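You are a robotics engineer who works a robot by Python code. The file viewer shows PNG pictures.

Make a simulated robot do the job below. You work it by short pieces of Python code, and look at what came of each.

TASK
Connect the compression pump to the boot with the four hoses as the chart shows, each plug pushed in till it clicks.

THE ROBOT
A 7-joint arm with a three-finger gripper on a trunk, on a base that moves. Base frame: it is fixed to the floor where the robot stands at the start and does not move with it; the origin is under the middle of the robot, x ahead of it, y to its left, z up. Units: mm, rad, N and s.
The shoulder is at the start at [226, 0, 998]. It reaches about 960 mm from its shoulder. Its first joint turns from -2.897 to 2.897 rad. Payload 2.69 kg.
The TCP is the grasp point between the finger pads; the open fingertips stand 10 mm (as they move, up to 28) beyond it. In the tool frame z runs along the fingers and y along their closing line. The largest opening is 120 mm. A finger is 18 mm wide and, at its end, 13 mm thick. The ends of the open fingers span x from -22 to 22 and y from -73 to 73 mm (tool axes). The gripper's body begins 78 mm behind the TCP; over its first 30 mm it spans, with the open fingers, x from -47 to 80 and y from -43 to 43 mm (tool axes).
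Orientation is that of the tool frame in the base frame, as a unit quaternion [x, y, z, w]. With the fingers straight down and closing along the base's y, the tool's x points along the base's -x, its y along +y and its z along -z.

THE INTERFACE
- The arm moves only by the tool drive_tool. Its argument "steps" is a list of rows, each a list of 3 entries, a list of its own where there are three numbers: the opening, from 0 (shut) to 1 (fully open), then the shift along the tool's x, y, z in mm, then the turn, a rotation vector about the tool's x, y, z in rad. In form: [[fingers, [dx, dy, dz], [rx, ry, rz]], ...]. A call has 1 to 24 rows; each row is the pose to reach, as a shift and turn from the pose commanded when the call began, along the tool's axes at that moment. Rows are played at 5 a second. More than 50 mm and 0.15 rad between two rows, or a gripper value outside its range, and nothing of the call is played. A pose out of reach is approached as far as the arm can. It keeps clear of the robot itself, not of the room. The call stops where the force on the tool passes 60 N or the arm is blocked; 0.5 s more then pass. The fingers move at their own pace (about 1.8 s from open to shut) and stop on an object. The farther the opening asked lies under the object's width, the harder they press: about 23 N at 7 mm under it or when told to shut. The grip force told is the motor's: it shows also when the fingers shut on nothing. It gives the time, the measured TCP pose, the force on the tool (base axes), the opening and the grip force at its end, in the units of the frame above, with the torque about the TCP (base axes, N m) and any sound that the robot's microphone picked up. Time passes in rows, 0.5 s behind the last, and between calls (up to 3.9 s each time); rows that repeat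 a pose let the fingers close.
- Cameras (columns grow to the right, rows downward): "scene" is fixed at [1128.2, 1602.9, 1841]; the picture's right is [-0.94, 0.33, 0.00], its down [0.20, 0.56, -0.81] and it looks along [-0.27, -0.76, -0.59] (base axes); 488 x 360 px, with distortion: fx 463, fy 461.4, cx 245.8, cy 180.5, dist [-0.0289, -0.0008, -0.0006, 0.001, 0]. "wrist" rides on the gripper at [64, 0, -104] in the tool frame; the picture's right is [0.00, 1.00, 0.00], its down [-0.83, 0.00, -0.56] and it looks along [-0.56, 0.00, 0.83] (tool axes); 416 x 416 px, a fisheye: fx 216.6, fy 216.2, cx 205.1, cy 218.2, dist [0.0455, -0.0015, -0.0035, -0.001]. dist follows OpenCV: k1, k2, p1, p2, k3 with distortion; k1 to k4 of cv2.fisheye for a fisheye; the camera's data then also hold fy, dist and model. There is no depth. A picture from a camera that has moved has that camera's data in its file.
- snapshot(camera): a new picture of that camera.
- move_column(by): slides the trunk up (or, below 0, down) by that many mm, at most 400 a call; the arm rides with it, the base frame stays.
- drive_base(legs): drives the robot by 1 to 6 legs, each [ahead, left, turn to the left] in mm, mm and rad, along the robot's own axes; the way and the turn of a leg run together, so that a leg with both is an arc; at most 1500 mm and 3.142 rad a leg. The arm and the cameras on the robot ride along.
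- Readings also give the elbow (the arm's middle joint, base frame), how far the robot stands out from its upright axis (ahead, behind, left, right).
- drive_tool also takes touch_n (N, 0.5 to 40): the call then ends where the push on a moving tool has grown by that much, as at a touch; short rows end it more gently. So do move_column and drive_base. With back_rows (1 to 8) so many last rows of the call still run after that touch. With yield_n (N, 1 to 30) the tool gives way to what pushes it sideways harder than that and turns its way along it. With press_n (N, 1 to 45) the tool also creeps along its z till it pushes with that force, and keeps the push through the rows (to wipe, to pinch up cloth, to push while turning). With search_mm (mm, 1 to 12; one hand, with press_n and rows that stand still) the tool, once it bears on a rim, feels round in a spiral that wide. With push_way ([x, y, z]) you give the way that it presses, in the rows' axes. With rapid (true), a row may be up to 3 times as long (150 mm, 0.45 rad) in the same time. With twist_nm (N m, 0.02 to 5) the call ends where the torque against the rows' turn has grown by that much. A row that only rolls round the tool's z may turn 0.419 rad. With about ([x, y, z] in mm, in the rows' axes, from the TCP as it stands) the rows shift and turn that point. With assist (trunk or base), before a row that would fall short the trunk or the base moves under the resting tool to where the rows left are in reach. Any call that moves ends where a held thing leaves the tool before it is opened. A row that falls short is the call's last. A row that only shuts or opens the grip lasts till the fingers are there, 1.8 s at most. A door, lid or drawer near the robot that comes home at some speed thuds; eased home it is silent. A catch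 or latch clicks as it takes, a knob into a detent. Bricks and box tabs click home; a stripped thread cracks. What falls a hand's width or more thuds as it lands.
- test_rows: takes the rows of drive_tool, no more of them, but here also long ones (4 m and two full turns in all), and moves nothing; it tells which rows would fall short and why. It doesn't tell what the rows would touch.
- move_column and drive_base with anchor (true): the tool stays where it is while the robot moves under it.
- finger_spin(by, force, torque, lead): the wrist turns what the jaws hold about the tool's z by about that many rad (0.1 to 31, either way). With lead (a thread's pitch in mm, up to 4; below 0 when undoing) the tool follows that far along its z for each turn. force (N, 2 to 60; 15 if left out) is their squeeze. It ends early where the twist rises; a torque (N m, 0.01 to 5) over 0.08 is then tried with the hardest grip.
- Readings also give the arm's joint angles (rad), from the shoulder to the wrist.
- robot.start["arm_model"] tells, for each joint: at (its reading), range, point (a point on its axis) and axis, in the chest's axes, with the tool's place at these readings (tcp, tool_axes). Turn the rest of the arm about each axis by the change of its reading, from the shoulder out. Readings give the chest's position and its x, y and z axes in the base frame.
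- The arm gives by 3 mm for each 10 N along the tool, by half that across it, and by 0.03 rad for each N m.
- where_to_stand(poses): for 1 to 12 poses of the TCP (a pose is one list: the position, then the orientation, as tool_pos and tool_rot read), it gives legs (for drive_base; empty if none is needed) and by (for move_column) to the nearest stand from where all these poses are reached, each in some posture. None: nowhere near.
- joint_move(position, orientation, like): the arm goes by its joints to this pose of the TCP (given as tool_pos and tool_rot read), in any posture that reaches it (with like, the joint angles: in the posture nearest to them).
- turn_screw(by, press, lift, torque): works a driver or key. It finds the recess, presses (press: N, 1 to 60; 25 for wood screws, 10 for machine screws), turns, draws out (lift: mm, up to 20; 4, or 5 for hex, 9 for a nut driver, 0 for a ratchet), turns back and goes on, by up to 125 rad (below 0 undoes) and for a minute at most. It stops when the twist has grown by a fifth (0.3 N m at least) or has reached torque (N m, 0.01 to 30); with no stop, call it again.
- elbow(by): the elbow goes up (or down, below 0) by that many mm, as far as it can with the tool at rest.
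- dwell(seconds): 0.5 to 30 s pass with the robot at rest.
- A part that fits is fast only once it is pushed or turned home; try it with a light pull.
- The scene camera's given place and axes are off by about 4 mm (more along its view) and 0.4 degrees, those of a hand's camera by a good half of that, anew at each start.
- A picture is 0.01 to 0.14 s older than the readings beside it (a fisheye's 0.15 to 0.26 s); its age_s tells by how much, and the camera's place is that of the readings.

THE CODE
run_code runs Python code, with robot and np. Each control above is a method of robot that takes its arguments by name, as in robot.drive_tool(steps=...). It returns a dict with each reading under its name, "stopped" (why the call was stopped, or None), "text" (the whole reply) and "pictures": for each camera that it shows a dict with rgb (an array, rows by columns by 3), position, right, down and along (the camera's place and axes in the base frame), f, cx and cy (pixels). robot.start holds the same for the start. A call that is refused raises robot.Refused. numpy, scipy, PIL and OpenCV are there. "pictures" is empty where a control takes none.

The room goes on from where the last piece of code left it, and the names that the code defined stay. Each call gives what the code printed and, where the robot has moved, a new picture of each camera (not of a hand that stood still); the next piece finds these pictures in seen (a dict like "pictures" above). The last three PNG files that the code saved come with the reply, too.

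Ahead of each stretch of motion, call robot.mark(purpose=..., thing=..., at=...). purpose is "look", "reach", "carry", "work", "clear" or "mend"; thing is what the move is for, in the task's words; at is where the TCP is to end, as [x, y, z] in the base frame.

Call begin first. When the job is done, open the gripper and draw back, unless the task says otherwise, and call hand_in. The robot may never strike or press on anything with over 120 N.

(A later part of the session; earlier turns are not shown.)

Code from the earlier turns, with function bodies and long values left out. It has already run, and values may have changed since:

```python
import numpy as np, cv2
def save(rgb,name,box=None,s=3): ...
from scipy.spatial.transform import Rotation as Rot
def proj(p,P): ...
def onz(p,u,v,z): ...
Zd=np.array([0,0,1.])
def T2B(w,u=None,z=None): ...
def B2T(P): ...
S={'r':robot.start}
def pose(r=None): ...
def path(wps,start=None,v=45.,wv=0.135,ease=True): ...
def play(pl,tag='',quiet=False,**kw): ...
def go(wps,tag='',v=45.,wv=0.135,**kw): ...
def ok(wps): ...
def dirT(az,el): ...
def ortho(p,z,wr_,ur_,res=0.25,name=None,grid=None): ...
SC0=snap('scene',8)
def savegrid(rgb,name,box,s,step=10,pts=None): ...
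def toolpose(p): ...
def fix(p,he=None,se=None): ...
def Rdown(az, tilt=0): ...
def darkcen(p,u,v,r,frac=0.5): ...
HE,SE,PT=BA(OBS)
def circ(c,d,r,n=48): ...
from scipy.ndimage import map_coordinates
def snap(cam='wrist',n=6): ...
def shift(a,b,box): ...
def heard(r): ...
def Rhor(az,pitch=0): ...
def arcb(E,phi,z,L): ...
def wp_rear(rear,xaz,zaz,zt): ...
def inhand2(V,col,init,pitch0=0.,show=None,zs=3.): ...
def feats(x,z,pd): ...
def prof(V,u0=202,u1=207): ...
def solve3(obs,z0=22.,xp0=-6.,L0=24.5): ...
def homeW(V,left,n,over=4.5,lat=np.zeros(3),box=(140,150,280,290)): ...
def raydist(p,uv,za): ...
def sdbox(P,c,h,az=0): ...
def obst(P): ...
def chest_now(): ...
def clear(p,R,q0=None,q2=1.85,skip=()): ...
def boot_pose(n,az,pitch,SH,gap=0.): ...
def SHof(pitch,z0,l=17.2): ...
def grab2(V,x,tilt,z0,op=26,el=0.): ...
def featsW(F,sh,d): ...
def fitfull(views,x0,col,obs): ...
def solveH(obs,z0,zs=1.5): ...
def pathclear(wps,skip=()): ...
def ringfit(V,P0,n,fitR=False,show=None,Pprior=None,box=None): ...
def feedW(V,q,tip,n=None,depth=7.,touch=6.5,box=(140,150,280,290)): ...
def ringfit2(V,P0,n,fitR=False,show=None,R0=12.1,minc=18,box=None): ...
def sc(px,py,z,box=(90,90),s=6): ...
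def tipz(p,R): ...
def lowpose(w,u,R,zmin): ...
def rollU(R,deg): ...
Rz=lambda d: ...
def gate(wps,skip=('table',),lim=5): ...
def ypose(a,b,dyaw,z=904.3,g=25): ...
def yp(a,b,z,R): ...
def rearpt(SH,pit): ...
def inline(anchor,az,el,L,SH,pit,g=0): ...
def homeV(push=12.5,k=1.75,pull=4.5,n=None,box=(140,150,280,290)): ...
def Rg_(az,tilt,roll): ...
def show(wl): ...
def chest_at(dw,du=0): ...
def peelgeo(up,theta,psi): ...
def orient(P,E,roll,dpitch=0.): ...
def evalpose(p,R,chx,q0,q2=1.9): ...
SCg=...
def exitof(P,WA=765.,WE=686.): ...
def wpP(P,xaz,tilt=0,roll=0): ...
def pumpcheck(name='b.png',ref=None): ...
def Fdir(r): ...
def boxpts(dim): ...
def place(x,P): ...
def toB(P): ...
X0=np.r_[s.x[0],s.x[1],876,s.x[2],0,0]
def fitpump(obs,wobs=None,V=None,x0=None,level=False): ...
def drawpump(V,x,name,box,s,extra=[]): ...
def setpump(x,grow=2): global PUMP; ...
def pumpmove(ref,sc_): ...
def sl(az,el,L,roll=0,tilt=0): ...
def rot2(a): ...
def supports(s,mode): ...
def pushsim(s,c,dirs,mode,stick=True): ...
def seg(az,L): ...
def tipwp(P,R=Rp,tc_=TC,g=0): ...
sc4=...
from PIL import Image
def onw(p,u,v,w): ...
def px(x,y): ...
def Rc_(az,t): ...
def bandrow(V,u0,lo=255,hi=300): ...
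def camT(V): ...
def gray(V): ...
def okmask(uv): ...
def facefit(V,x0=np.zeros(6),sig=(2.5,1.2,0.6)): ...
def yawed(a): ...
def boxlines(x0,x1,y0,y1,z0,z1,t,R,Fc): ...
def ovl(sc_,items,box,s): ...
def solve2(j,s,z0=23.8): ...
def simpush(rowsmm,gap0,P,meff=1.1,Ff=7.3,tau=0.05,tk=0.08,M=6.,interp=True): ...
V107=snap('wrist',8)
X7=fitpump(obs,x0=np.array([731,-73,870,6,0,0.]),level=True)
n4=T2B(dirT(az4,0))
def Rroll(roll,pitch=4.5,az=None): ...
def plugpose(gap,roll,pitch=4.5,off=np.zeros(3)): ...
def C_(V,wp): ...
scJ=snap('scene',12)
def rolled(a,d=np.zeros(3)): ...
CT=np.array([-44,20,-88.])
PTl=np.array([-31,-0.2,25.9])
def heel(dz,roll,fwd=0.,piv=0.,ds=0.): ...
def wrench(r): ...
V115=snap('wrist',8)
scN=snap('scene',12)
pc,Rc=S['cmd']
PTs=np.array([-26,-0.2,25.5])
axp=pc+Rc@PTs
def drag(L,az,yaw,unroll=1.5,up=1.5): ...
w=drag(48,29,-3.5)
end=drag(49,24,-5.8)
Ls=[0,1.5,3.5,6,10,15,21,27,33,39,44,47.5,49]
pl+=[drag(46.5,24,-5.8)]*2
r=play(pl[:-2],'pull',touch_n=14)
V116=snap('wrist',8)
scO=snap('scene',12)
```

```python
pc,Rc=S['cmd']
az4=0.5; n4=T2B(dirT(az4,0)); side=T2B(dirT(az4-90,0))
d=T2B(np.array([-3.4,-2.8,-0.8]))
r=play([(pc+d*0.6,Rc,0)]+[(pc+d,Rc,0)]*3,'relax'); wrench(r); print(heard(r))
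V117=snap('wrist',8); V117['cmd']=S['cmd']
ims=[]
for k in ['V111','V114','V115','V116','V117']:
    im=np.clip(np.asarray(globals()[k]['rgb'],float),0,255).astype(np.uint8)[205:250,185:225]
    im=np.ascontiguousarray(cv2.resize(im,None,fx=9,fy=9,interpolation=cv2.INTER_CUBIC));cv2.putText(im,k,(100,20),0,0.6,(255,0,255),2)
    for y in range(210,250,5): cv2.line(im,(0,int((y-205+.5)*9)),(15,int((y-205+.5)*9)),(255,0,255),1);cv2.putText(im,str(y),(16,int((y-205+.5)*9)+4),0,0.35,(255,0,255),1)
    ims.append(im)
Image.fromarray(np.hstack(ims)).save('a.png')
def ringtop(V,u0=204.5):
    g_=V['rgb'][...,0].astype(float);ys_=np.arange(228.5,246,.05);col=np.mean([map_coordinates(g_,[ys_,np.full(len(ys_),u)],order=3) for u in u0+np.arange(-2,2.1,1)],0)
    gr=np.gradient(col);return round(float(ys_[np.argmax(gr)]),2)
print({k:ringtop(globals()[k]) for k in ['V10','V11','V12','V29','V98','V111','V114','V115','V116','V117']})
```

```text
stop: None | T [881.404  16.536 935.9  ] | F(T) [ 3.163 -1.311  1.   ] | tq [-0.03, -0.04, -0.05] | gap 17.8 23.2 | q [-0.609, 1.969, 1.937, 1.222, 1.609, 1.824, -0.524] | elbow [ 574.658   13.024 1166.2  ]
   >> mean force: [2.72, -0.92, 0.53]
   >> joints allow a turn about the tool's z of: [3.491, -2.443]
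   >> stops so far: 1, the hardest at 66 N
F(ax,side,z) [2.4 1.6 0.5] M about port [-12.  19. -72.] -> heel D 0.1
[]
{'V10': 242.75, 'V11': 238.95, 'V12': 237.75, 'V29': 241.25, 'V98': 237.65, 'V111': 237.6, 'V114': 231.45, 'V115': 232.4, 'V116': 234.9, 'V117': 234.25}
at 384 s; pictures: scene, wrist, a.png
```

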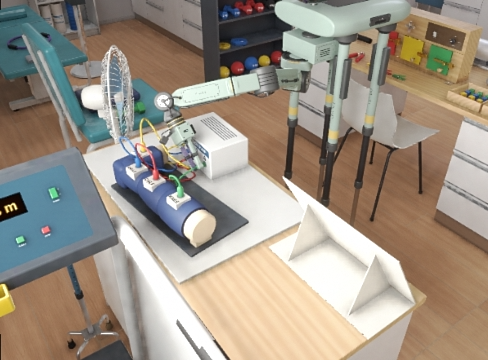

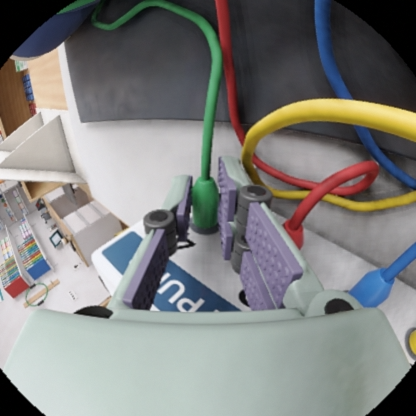

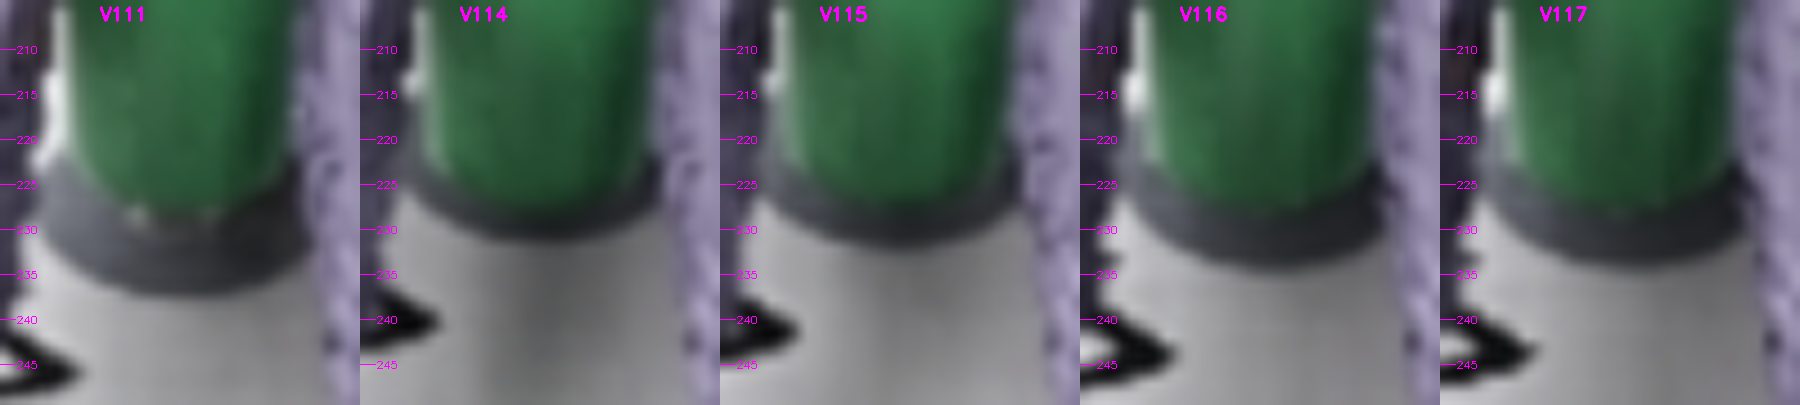

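```python
pc,Rc=S['cmd']
d=-n4*2.6+side*0.4
r=play([(pc+d*0.5,Rc,0)]+[(pc+d,Rc,0)]*4,'press'); wrench(r); print(heard(r))
V118=snap('wrist',8); V118['cmd']=S['cmd']; print(ringtop(V118)); savegrid(V118['rgb'],'w.png',(180,170,230,260),11,step=5)
scP=snap('scene',12); print('pump shift',shift(scO,scP,(222,125,252,172))[:2])
```

```text
stop: None | T [878.094  16.225 937.8  ] | F(T) [6.469 0.456 0.4  ] | tq [0.01, -0.09, -0.12] | gap 17.6 22.5 | q [-0.618, 1.972, 1.934, 1.239, 1.609, 1.82, -0.531] | elbow [ 576.519   10.419 1165.6  ]
   >> mean force: [5.97, 2.2, 0.28]
   >> joints allow a turn about the tool's z of: [3.491, -2.443]
   >> stops so far: 1, the hardest at 66 N
F(ax,side,z) [ 6.3 -0.4  0.3] M about port [ -5. -16. -14.] -> heel D 0.1
[]
233.8
pump shift [0.079, -0.179]
at 385 s; pictures: scene, wrist, w.png
```

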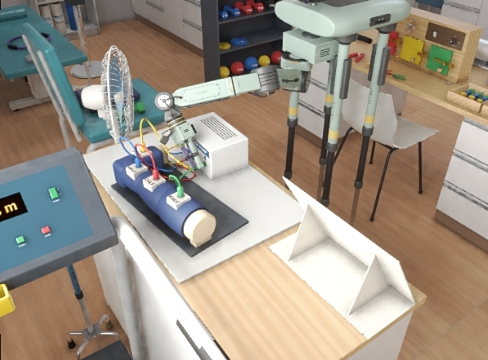

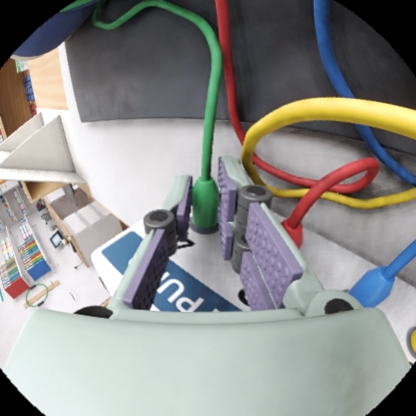

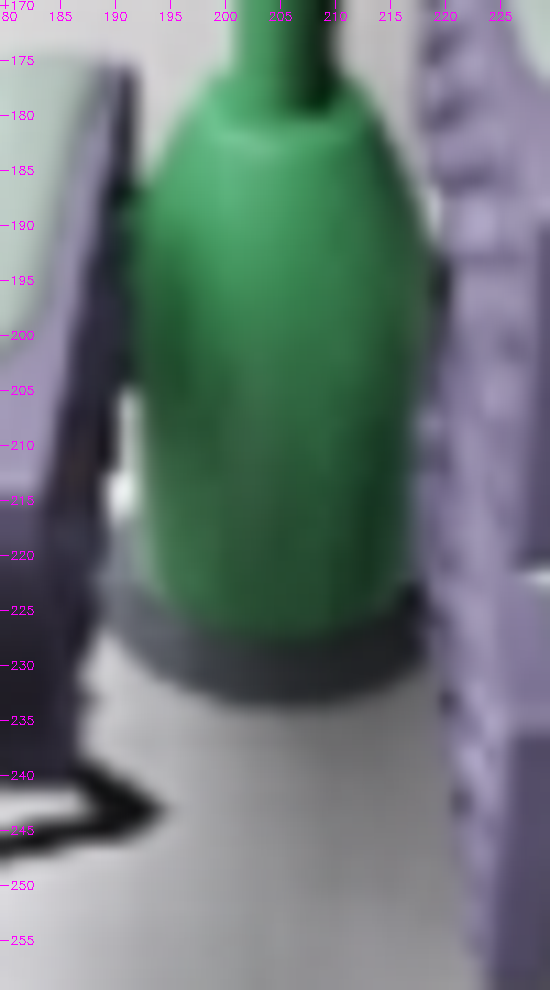

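```python
pc,Rc=S['cmd']
axp=pc+Rc@np.array([-24,-0.2,25.3]); ty=Rc[:,1]
def rolled2(a,pit,d):
    Q=(Rot.from_rotvec(n4*np.radians(a))*Rot.from_rotvec(axP_*np.radians(-pit))).as_matrix();return (axp+Q@(pc-axp)+d,Q@Rc,0)
lev=Rc@(PTl-CT); lev-=n4*(lev@n4); axP_=np.cross(lev,-n4); axP_/=np.linalg.norm(axP_)
w=rolled2(0,2,np.zeros(3)); print('heel moves',np.array([n4,side,Zd])@((w[0]+w[1]@CT)-(pc+Rc@CT)), 'hand pitch',np.degrees(np.arcsin(-(toolpose(V118)[1][:,2]@n4))))
robot.mark(purpose='work',thing='green plug into pump port 4',at=(pose()[0]-n4*2).round().tolist())
pl=[rolled2(0,1.2,n4*1.0),rolled2(0.3,2,n4*1.5)]+[rolled2(a,2,n4*1.5) for a in (1.2,2.1,3.0,3.9,4.8,5.7)]
r=play(pl,'heel',twist_nm=0.35); wrench(r)
V119=snap('wrist',8); V119['cmd']=S['cmd']; print(ringtop(V119))
t,R=toolpose(V119); print('roll now',np.degrees(np.arctan2(R[:,2]@(-side),-R[2,2])),'pitch',np.degrees(np.arcsin(-(R[:,2]@n4))))
```

```text
heel moves [-4.064 -0.247 -0.219] hand pitch 5.655283362659032
stop: None | T [878.437  16.336 938.   ] | F(T) [1.24  4.014 5.2  ] | tq [-2.49, 0.25, -0.02] | gap 17.4 22.6 | q [-0.627, 1.984, 1.939, 1.283, 1.632, 1.805, -0.552] | elbow [ 571.906   15.05  1168.4  ]
   >> joints allow a turn about the tool's z of: [3.491, -2.443]
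   >> stops so far: 1, the hardest at 66 N
F(ax,side,z) [ 1.3 -4.   5.2] M about port [-2637.  -121.   131.] -> heel D 29.6
233.0
roll now 40.81200008390297 pitch 3.867474606824166
at 387 s; pictures: scene, wrist
```

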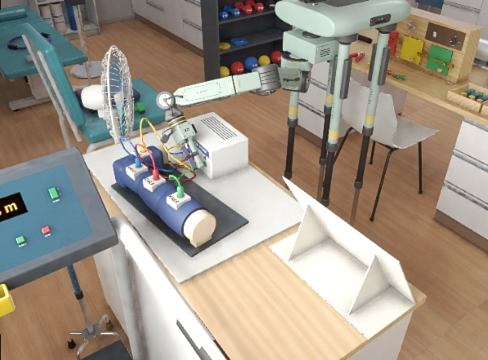

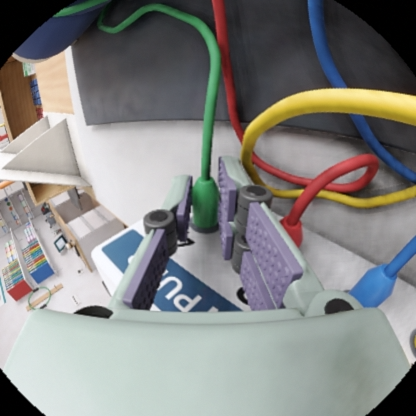

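```python
b=rolled2(1.4,2,n4*1.5); base_c=(b[0],b[1])
cpt=b[0]+b[1]@CT; ppt=b[0]+b[1]@PTl
lev=ppt-cpt; lev-=n4*(lev@n4); axP=np.cross(lev,-n4); axP/=np.linalg.norm(axP)
print('cmd vs measured',B2T(S['cmd'][0]-pose()[0]),'base vs measured',B2T(b[0]-pose()[0]))
L=lambda f:heel(14,2.4,fwd=0.8*f,piv=3.3*f,ds=0.3)
pl=[heel(8,2.6,ds=0.3),L(0),L(.25),L(.5),L(.75),L(1),L(1),L(1)]
r=play(pl,'home'); S['cmd']=(pl[-1][0],pl[-1][1]); wrench(r); print(heard(r))
assert not r['stopped']
V120=snap('wrist',8); print('loaded',ringtop(V120))
pl=[heel(8,1.4,fwd=0.5,piv=2.2,ds=0.2),heel(2,0.3,fwd=0.3,piv=1.3),heel(-0.5,-0.6,fwd=0.2,piv=1.1)]; pl+=[pl[-1]]*2
r=play(pl,'unload'); wrench(r); print(heard(r))
V121=snap('wrist',8); V121['cmd']=S['cmd']; print('unloaded',ringtop(V121)); savegrid(V121['rgb'],'w.png',(180,170,230,260),11,step=5)
scQ=snap('scene',12); print('pump shift',shift(scP,scQ,(222,125,252,172))[:2])
```

```text
cmd vs measured [-2.04  -1.581 -1.159] base vs measured [-2.052 -0.273  0.02 ]
stop: None | T [873.107  16.597 936.6  ] | F(T) [ 7.425 -3.14  23.3  ] | tq [-1.77, 0.19, -0.34] | gap 18.1 22.9 | q [-0.613, 1.972, 1.946, 1.248, 1.614, 1.836, -0.541] | elbow [ 579.195   11.428 1166.2  ]
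   >> mean force: [6.83, -0.08, 22.84]
   >> joints allow a turn about the tool's z of: [3.491, -2.443]
   >> stops so far: 1, the hardest at 66 N
F(ax,side,z) [ 6.5  2.  22.8] M about port [-2060.   457.  -313.] -> heel D 23.1
[]
loaded 231.4
stop: None | T [873.465  16.392 937.4  ] | F(T) [-4.962  1.196  0.3  ] | tq [-0.02, 0.11, 0.06] | gap 18.1 23.1 | q [-0.627, 1.981, 1.937, 1.276, 1.616, 1.82, -0.553] | elbow [ 570.972   14.691 1169.8  ]
   >> mean force: [-5.83, -1.13, 0.73]
   >> joints allow a turn about the tool's z of: [3.491, -2.443]
   >> stops so far: 1, the hardest at 66 N
F(ax,side,z) [-5.9 -0.6  0.7] M about port [-40.  17. -10.] -> heel D 0.5
[]
unloaded 231.35
pump shift [0.215, -0.465]
at 390 s; pictures: scene, wrist, w.png
```

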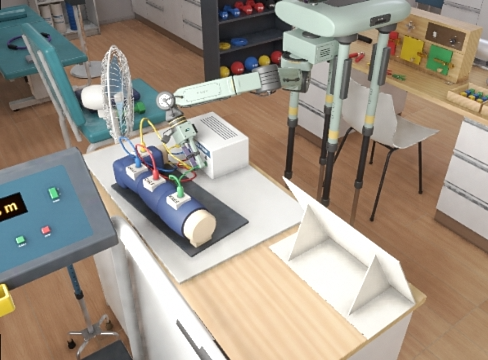

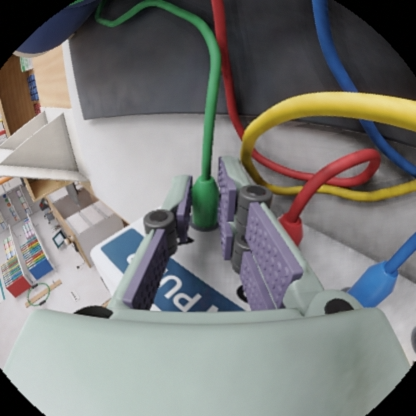

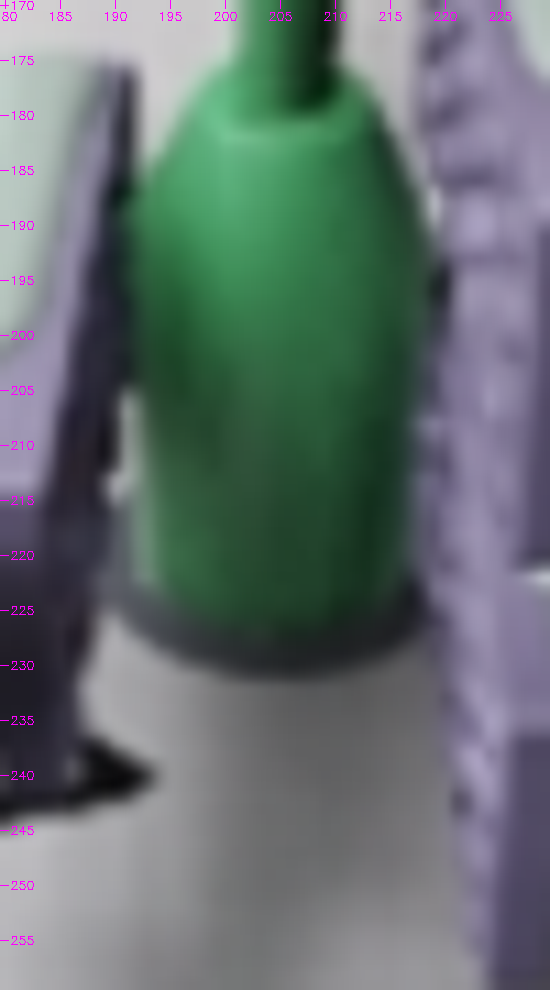

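```python
pc,Rc=S['cmd']
g=26/120
p1=pc-n4*3.0
fin=(T2B(np.array([905,20,1075.])),Rdown(0,4),60/120)
robot.mark(purpose='clear',thing='green plug',at=fin[0].round().tolist())
r=play([(p1,Rc,0),(p1,Rc,0),(p1,Rc,g)],'release'); wrench(r)
V122=snap('wrist',8); print(ringtop(V122)); savegrid(V122['rgb'],'a.png',(180,170,230,260),11,step=5)
X8=np.array([765,-60,870,0,0,0.]); setpump(X8)
Rm=Rot.from_rotvec(-n4*np.radians(12)).as_matrix()@Rc
wps=[(p1-Rc[:,2]*10+n4*2,Rc,g),(p1-Rc[:,2]*24+n4*7,Rc,g),(p1-Rc[:,2]*26+n4*12+Zd*35,Rm,g)]
for w in wps+[fin]: print(B2T(w[0]).round(),clear(w[0],w[1]))
if ok(wps+[fin]):
    r=go(wps[:2],'off',v=10,touch_n=8)
    V123=snap('wrist',10); save(V123['rgb'],'w.png',None,2.5 if False else 2)
```

```text
stop: None | T [871.776  15.935 936.3  ] | F(T) [-1.126 -0.305  0.1  ] | tq [0.05, -0.02, 0.02] | gap 25.4 0.1 | q [-0.634, 1.984, 1.934, 1.288, 1.613, 1.817, -0.557] | elbow [ 569.582   16.019 1170.6  ]
   >> mean force: [1.26, 0.99, 1.67]
   >> joints allow a turn about the tool's z of: [3.491, -2.443]
   >> stops so far: 1, the hardest at 66 N
F(ax,side,z) [ 1.5 -0.6  1.7] M about port [10. 53. 62.] -> heel D -0.1
230.1
[874.  10. 945.] [('pump', -12), ('foot', 11), ('FOOT', 41)]
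[881.   1. 956.] [('pump', -4), ('foot', 20), ('FOOT', 36)]
[886.  -0. 992.] [('pump', 18), ('foot', 46), ('FOOT plug', 49)]
[ 905.   20. 1075.] [('pump', 112), ('FOOT plug', 122), ('foot', 130)]
test: every row is in reach
stop: None | T [882.434   0.344 954.4  ] | F(T) [-0.249  0.59   0.   ] | tq [-0.02, -0.04, 0.02] | gap 25.4 0.1 | q [-0.583, 1.993, 1.929, 1.223, 1.606, 1.847, -0.531] | elbow [ 579.428    0.866 1171.3  ]
   >> joints allow a turn about the tool's z of: [3.491, -2.443]
   >> stops so far: 1, the hardest at 66 N
at 392 s; pictures: scene, wrist, a.png, w.png
```

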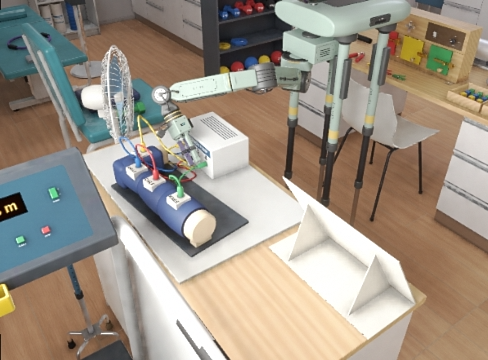

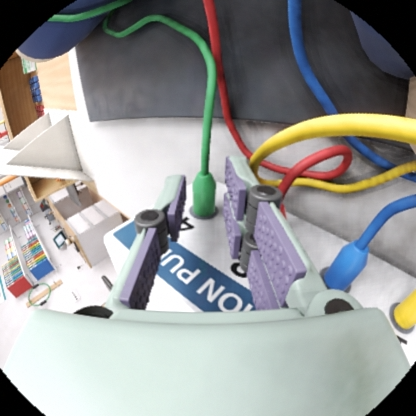

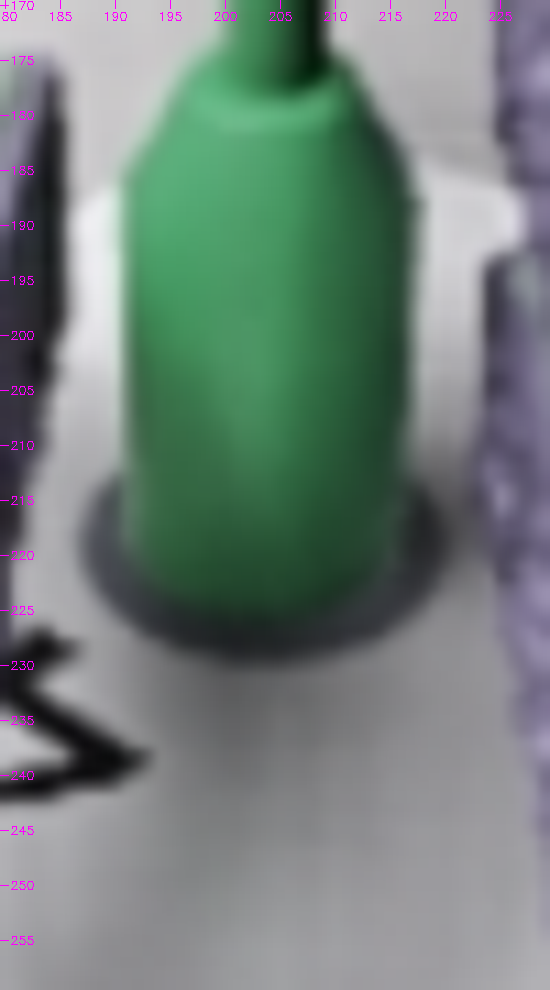

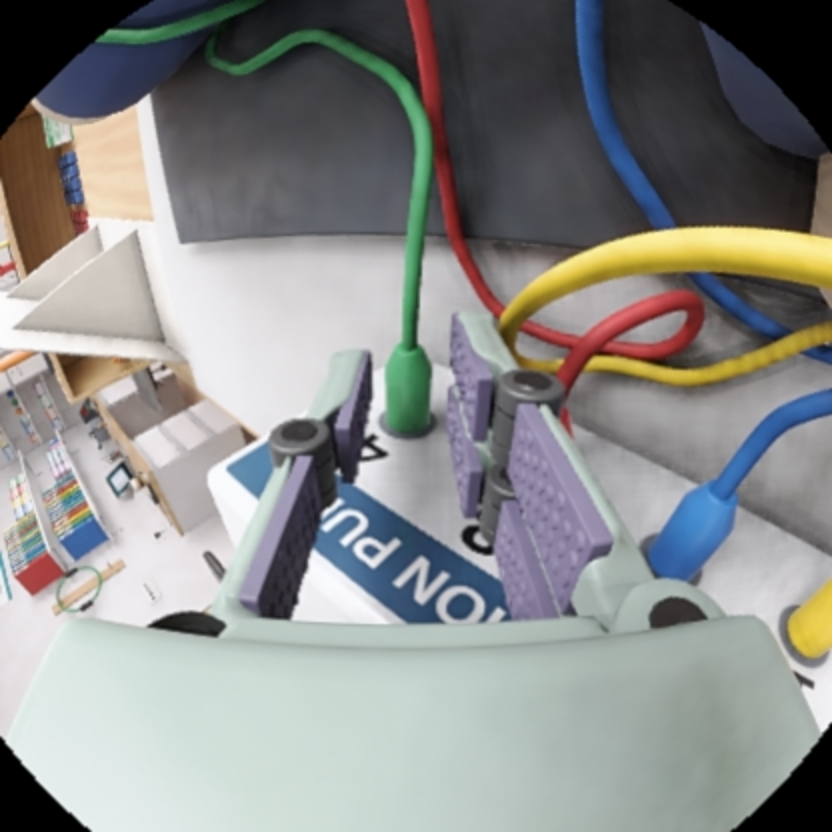

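```python
fin=(T2B(np.array([900,-20,1075.])),Rdown(0,4),85/120)
wp2=[wps[2],(T2B(np.array([893,-5,1035.])),Rot.from_rotvec(-n4*np.radians(28)).as_matrix()@Rc,55/120),fin]
robot.mark(purpose='clear',thing='green plug',at=fin[0].round().tolist())
if gate(wp2,skip=('table','pump'),lim=10):
    print([clear(p_,R_)[0] for p_,R_,g_ in path(wp2,v=25)])
    r=go(wp2,'up',v=25)
    V124=snap('wrist',16); save(V124['rgb'],'w.png',None,3)
    scR=snap('scene',16); save(scR['rgb'],'b.png',(110,90,270,250),7)
```

```text
path clearance [('foot', 28), ('FOOT', 40), ('FOOT plug', 41)]
test: every row is in reach
[('pump', 8), ('pump', 16), ('pump', 28), ('pump', 52), ('pump', 77), ('pump', 102), ('pump', 110)]
stop: None | T [ 903.066  -21.499 1072.9  ] | F(T) [0.247 0.138 0.2  ] | tq [-0.01, -0.01, -0.01] | gap 85.3 0.0 | q [-0.56, 2.007, 1.625, 0.661, 1.26, 1.948, -0.136] | elbow [ 576.313  -11.243 1188.6  ]
   >> joints allow a turn about the tool's z of: [3.142, -2.967]
   >> stops so far: 1, the hardest at 66 N
at 395 s; pictures: scene, wrist, w.png, b.png
```

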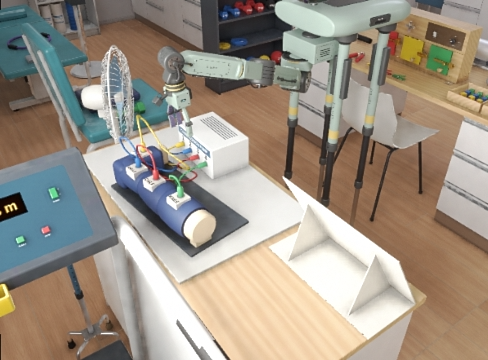

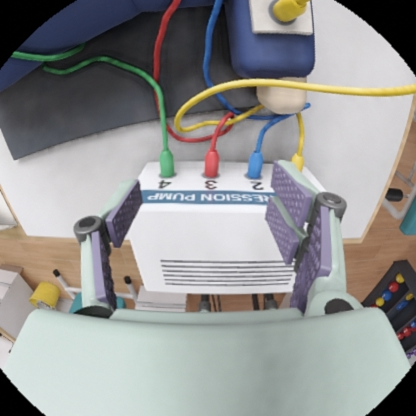

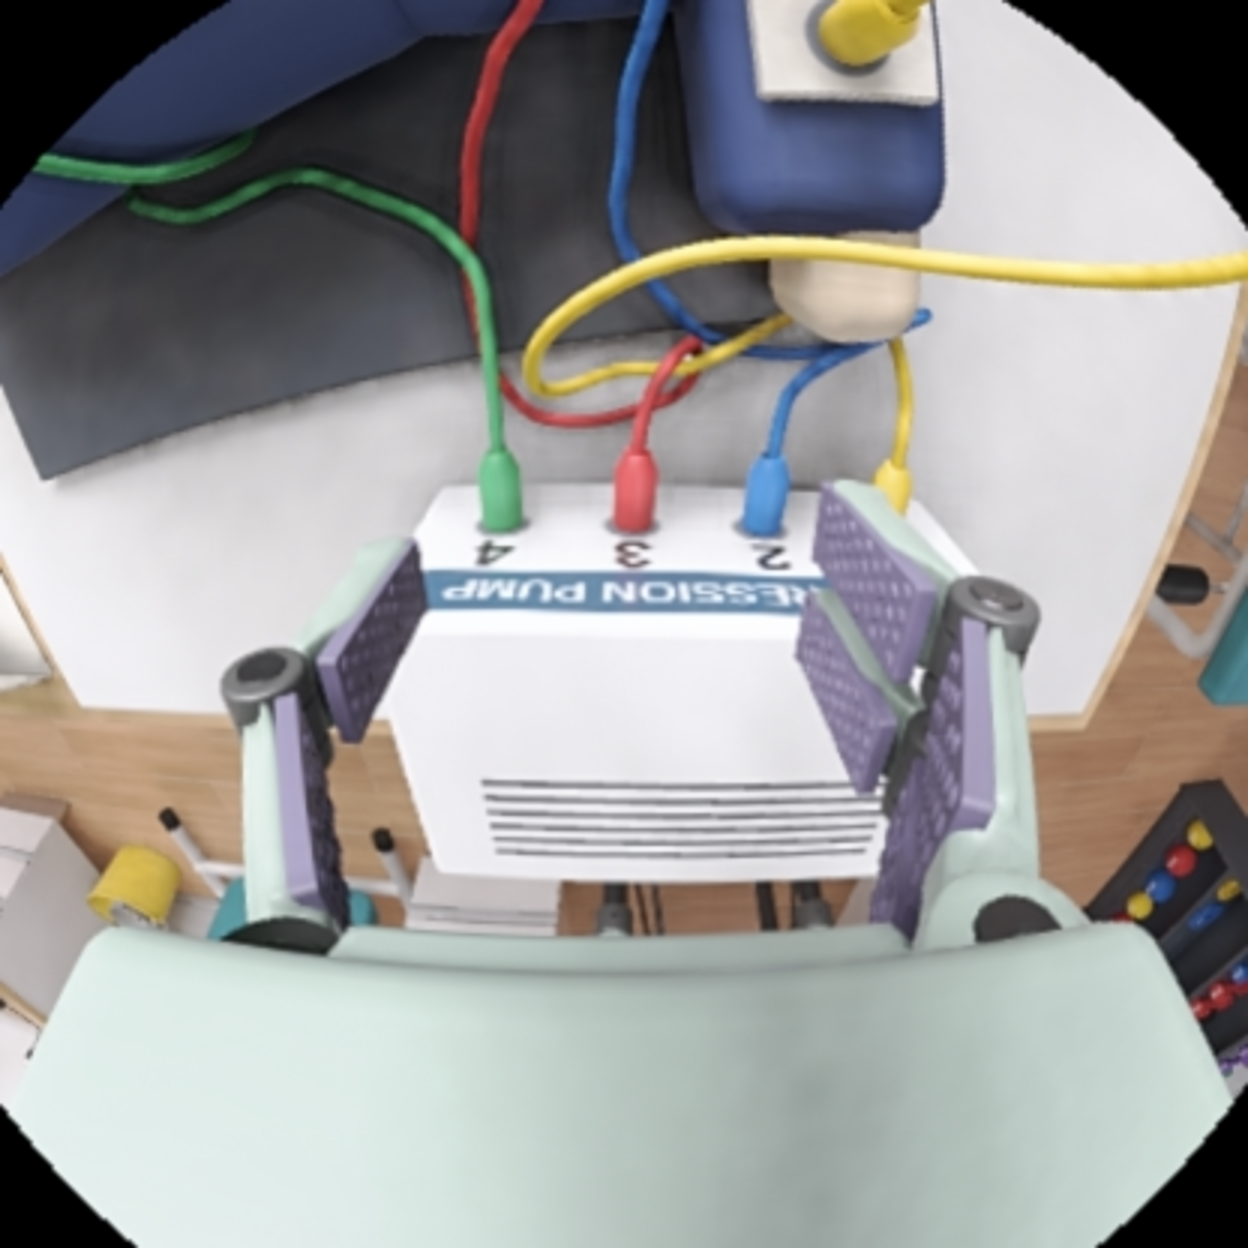

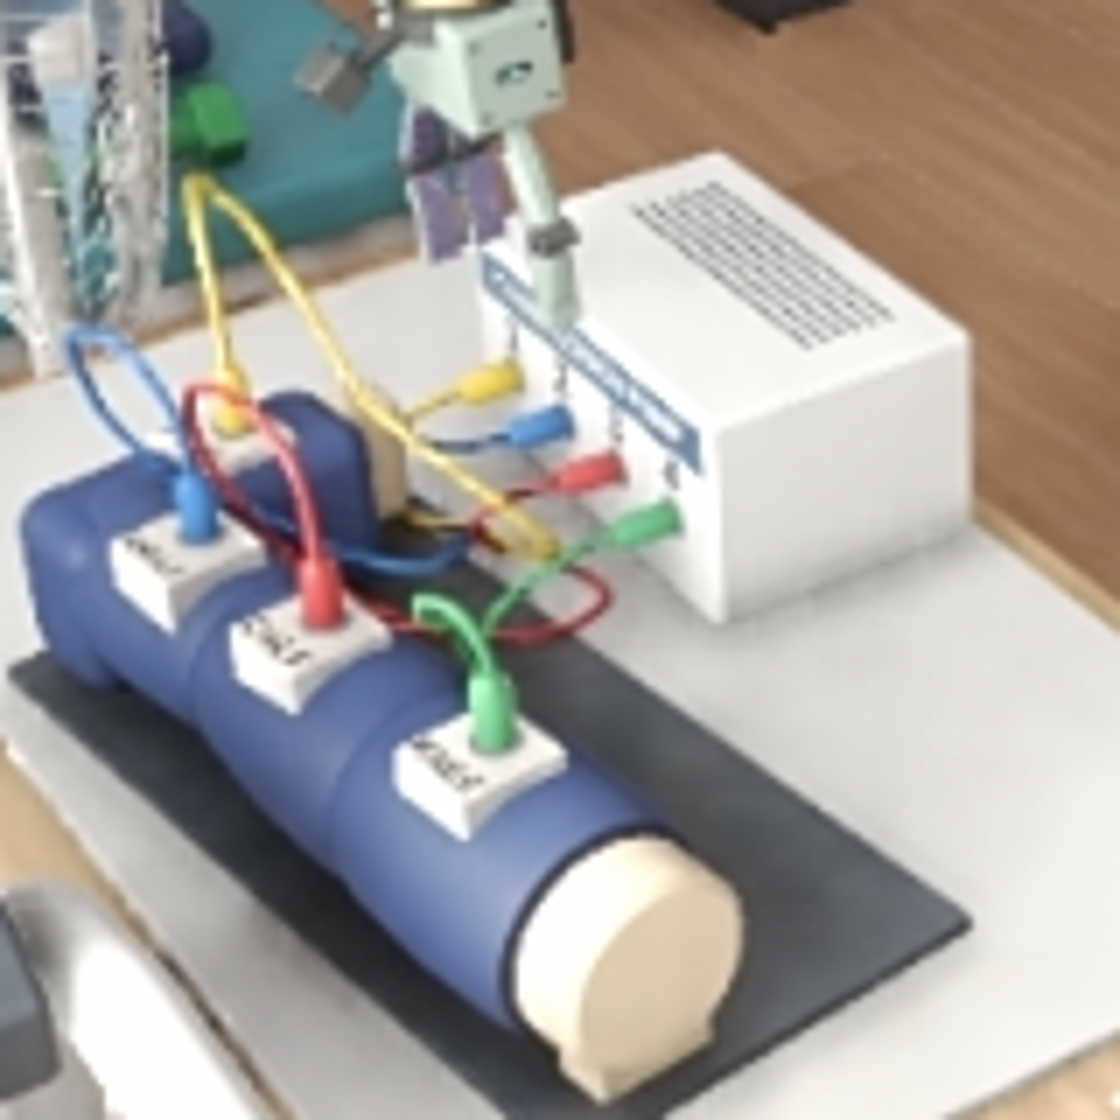

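```python
a=ortho(fix(V124),920,(825,905),(-175,55),res=0.15,grid=20)
b=ortho(fix(V107),920,(785,865),(-190,40),res=0.15,grid=20)
Image.fromarray(np.vstack([a,b])).save('a.png')
ims=[]
for k in ['V38','V53','V60','V81','V12','V121']:
    im=np.clip(np.asarray(globals()[k]['rgb'],float),0,255).astype(np.uint8)[170:250,185:225]
    im=np.ascontiguousarray(cv2.resize(im,None,fx=7,fy=7,interpolation=cv2.INTER_CUBIC));cv2.putText(im,k,(100,20),0,0.6,(255,0,255),2);ims.append(im)
Image.fromarray(np.hstack(ims)).save('c.png')
savegrid(scR['rgb'],'b.png',(165,100,260,190),11,step=5)
for name,ref,box in (('FOOT plug',SCg,(138,142,148,154)),('ANKLE plug',SCg,(133,158,143,170)),('CALF plug',SCg,(151,170,161,182)),('KNEE plug',sc4,(175,186,186,200)),('boot',SC0,(180,205,220,248)),('boot heel',SC0,(111,160,126,192)),('chart',SC0,(275,215,420,330)),('mat',SC0,(225,205,252,235)),('fan',SC0,(80,45,135,110))):
    print(name,shift(ref,scR,box)[:2])
```

```text
FOOT plug [0.001, 0.19]
ANKLE plug [0.007, -0.04]
CALF plug [0.0, 0.001]
KNEE plug [-0.008, -0.005]
boot [0.025, 0.016]
boot heel [0.002, 0.034]
chart [0.0, 0.021]
mat [0.046, 0.005]
fan [0.0, -0.002]
at 395 s; pictures: a.png, c.png, b.png
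```

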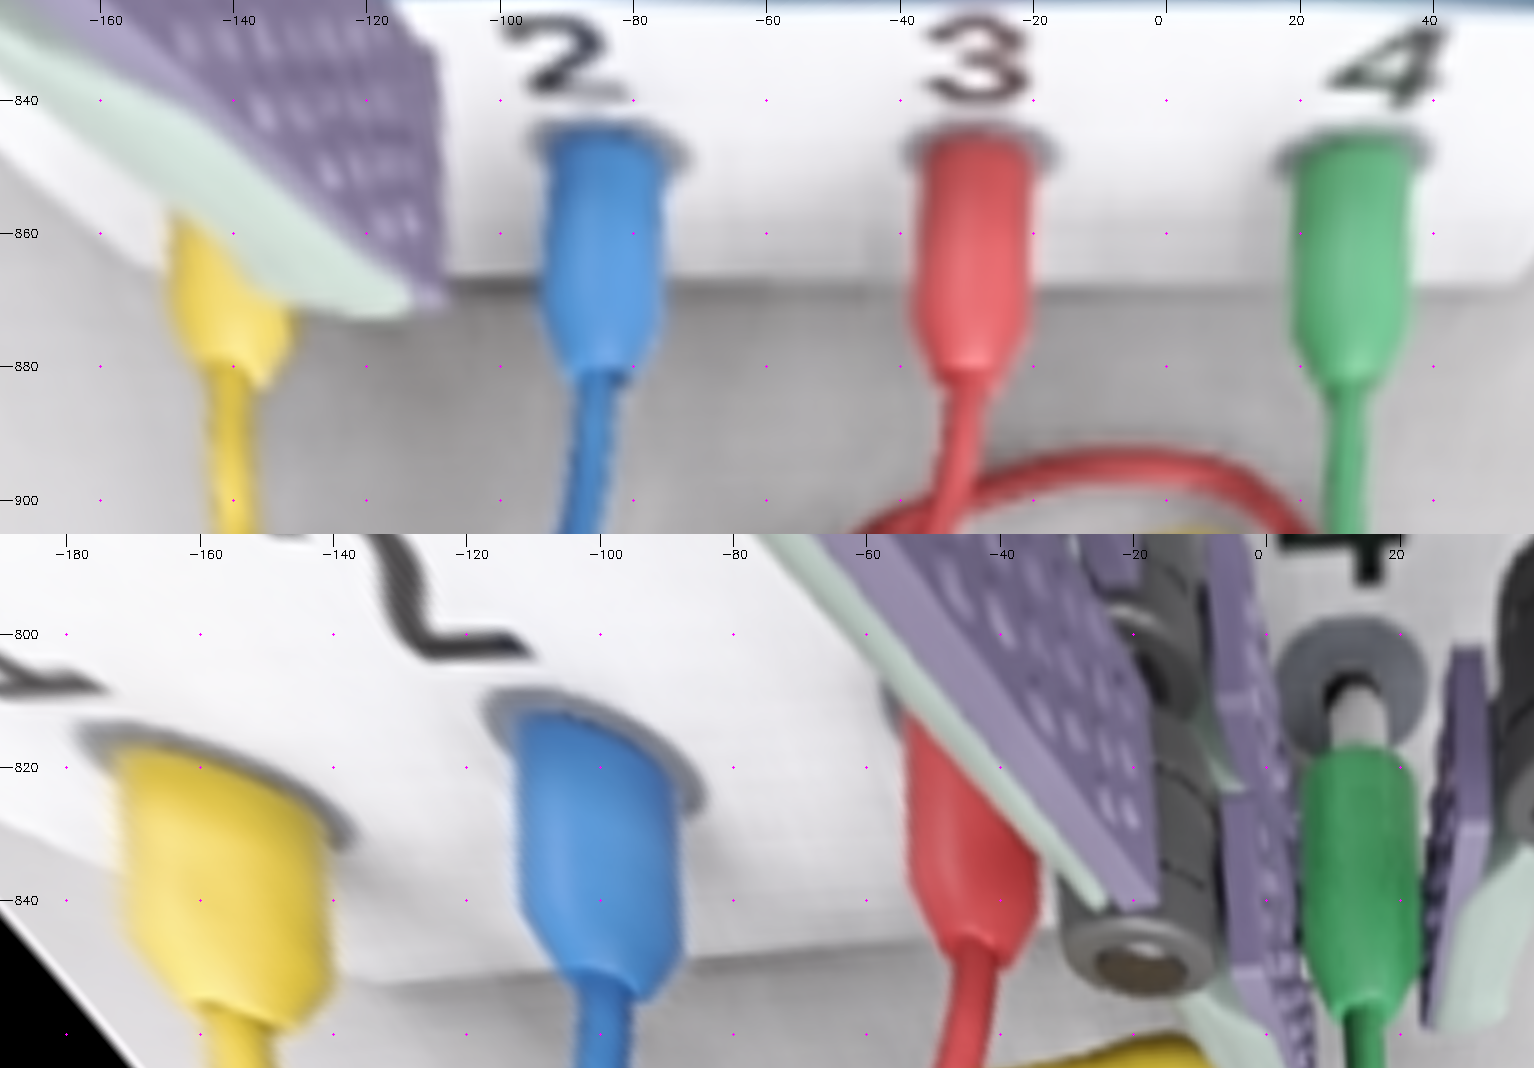

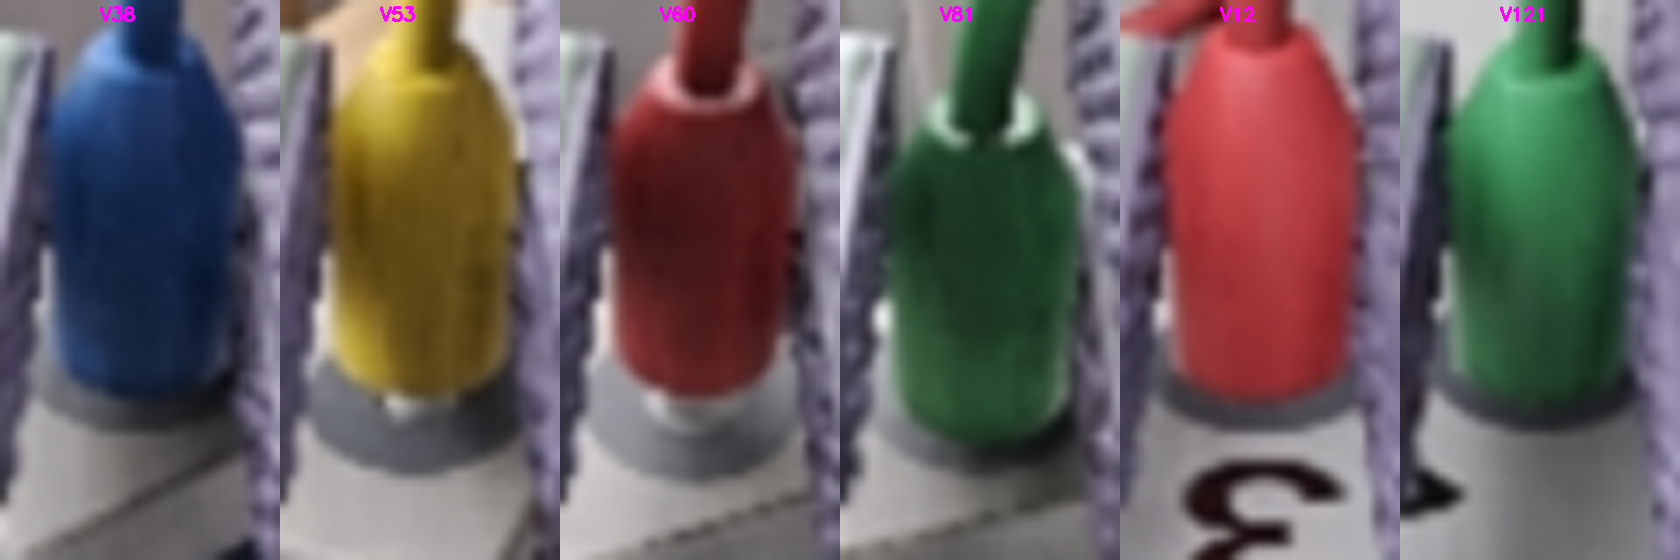

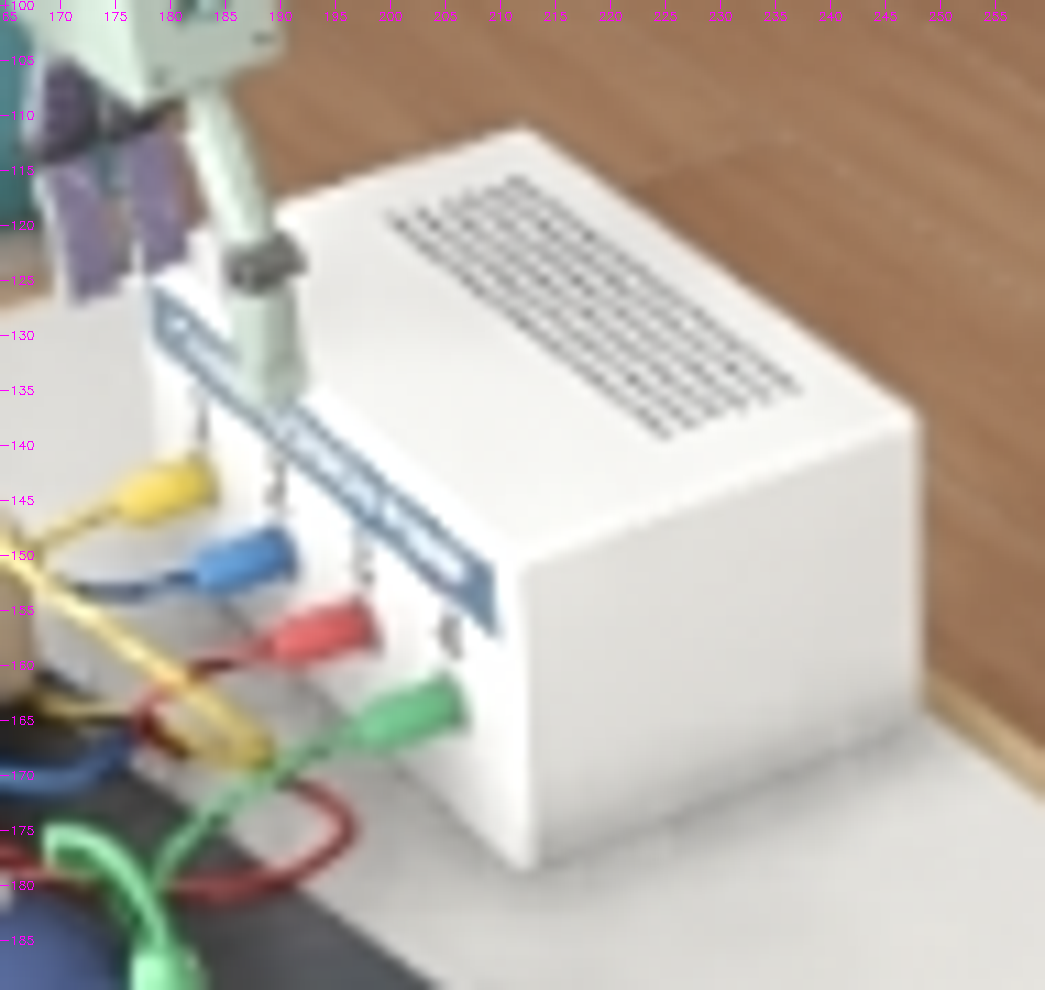

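```python
obs={'tBL':(212.2,110.6),'tBR':(248.6,137.0),'bBR':(248.4,164.8),'bFR':(212.4,178.9),'tFR':(211.8,150.6)}
X9=fitpump(obs,x0=X8,level=True); print('first',X0.round(1),'moved',np.linalg.norm(X9[:2]-X0[:2]).round(1),'turned',(X9[3]-X0[3]).round(1))
Fs=fix(SC0);top=[];bot=[]
for n_ in ('FOOT','ANKLE','CALF','KNEE'):
    c=proj(Fs,PT[n_])[0]; cu,cv=darkcen(SC0,c[0],c[1],2.5)[:2]
    P=onz(Fs,cu,cv,B2T(PT[n_])[2])
    box=np.array((int(cu)-7,int(cv)-13,int(cu)+8,int(cv)+6))
    it=[proj(Fs,circ(P+Zd*1.0,Zd,9,40)),proj(Fs,circ(P+Zd*26,Zd,9,40)),proj(Fs,circ(P+Zd*35.5,Zd,4.5,40))]
    a,b=ovl(scR,it,box,26); top.append(a); bot.append(ovl(SC0,[proj(Fs,circ(P,Zd,12,40))],box,26)[0])
Image.fromarray(np.vstack([np.hstack(top),np.hstack(bot)])).save('a.png')
```

```text
pump [761.9, -59.8, 870.0, 0.3, -0.0, -0.0] res 1.6
   bFL [ 841.9 -183.1  870. ]
   bFR [840.7  64.3 870. ]
   bBR [681.9  63.5 870. ]
   bBL [ 683.1 -183.9  870. ]
   centre [761.9 -59.8 929.8]
first [769.9 -59.3 876.    0.9   0.    0. ] moved 8.0 turned -0.7
at 395 s; pictures: a.png
```

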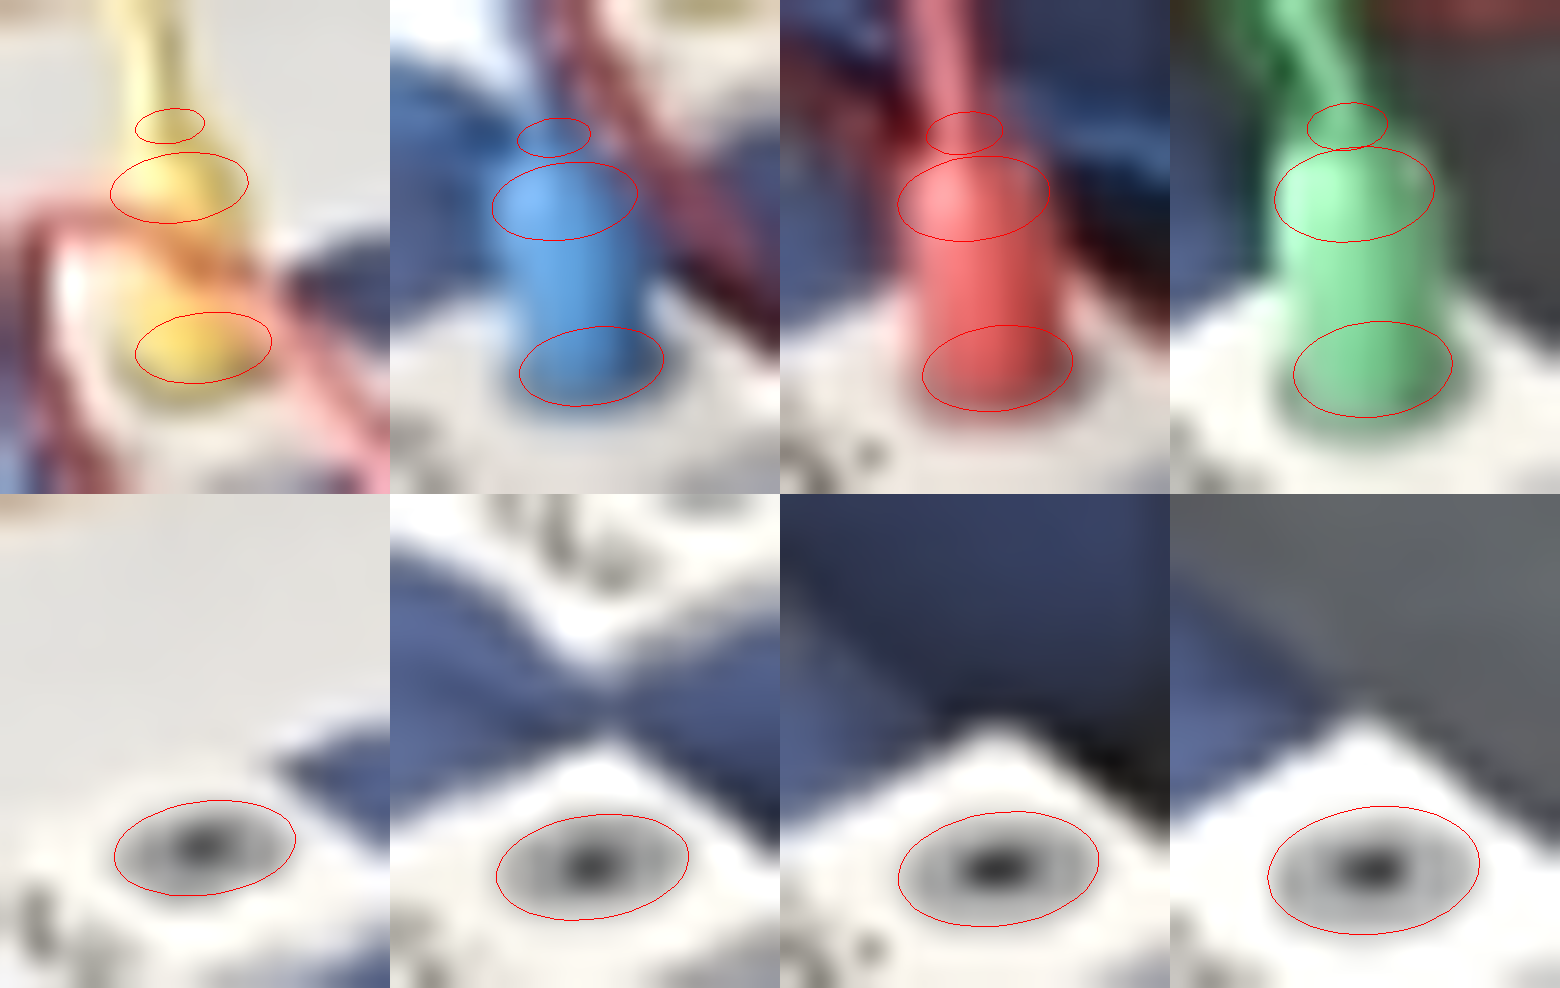

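```python
fin=(T2B(np.array([730,-40,1160.])),Rdown(0,-14),1.0)
robot.mark(purpose='clear',thing='pump and hoses',at=fin[0].round().tolist())
wp=[(T2B(np.array([850,-25,1110.])),Rdown(0,-3),1.0),fin]
if gate(wp,lim=20):
    r=go(wp,'back',v=40)
    scS=snap('scene',12); save(scS['rgb'],'b.png',(100,40,330,260),5)
    print({n_:shift(scR,scS,b_)[:2] for n_,b_ in (('pump',(222,125,252,172)),('green4',(195,160,208,169)),('KNEE',(175,186,186,200)),('CALF',(151,170,161,182)))})
```

```text
path clearance [('pump', 115), ('FOOT plug', 128), ('foot', 139)]
test: every row is in reach
stop: None | T [ 730.44   -41.346 1157.1  ] | F(T) [-0.125  0.659 -0.6  ] | tq [-0.01, 0.02, -0.04] | gap 120.0 0.0 | q [-1.262, 2.053, 1.03, 1.672, 1.152, 1.805, -0.614] | elbow [ 404.958  133.897 1223.4  ]
   >> joints allow a turn about the tool's z of: [3.665, -0.175]
   >> stops so far: 1, the hardest at 66 N
{'pump': [0.0, 0.0], 'green4': [-0.0, -0.0], 'KNEE': [-0.0, 0.005], 'CALF': [-0.0, 0.003]}
at 397 s; pictures: scene, wrist, b.png
```

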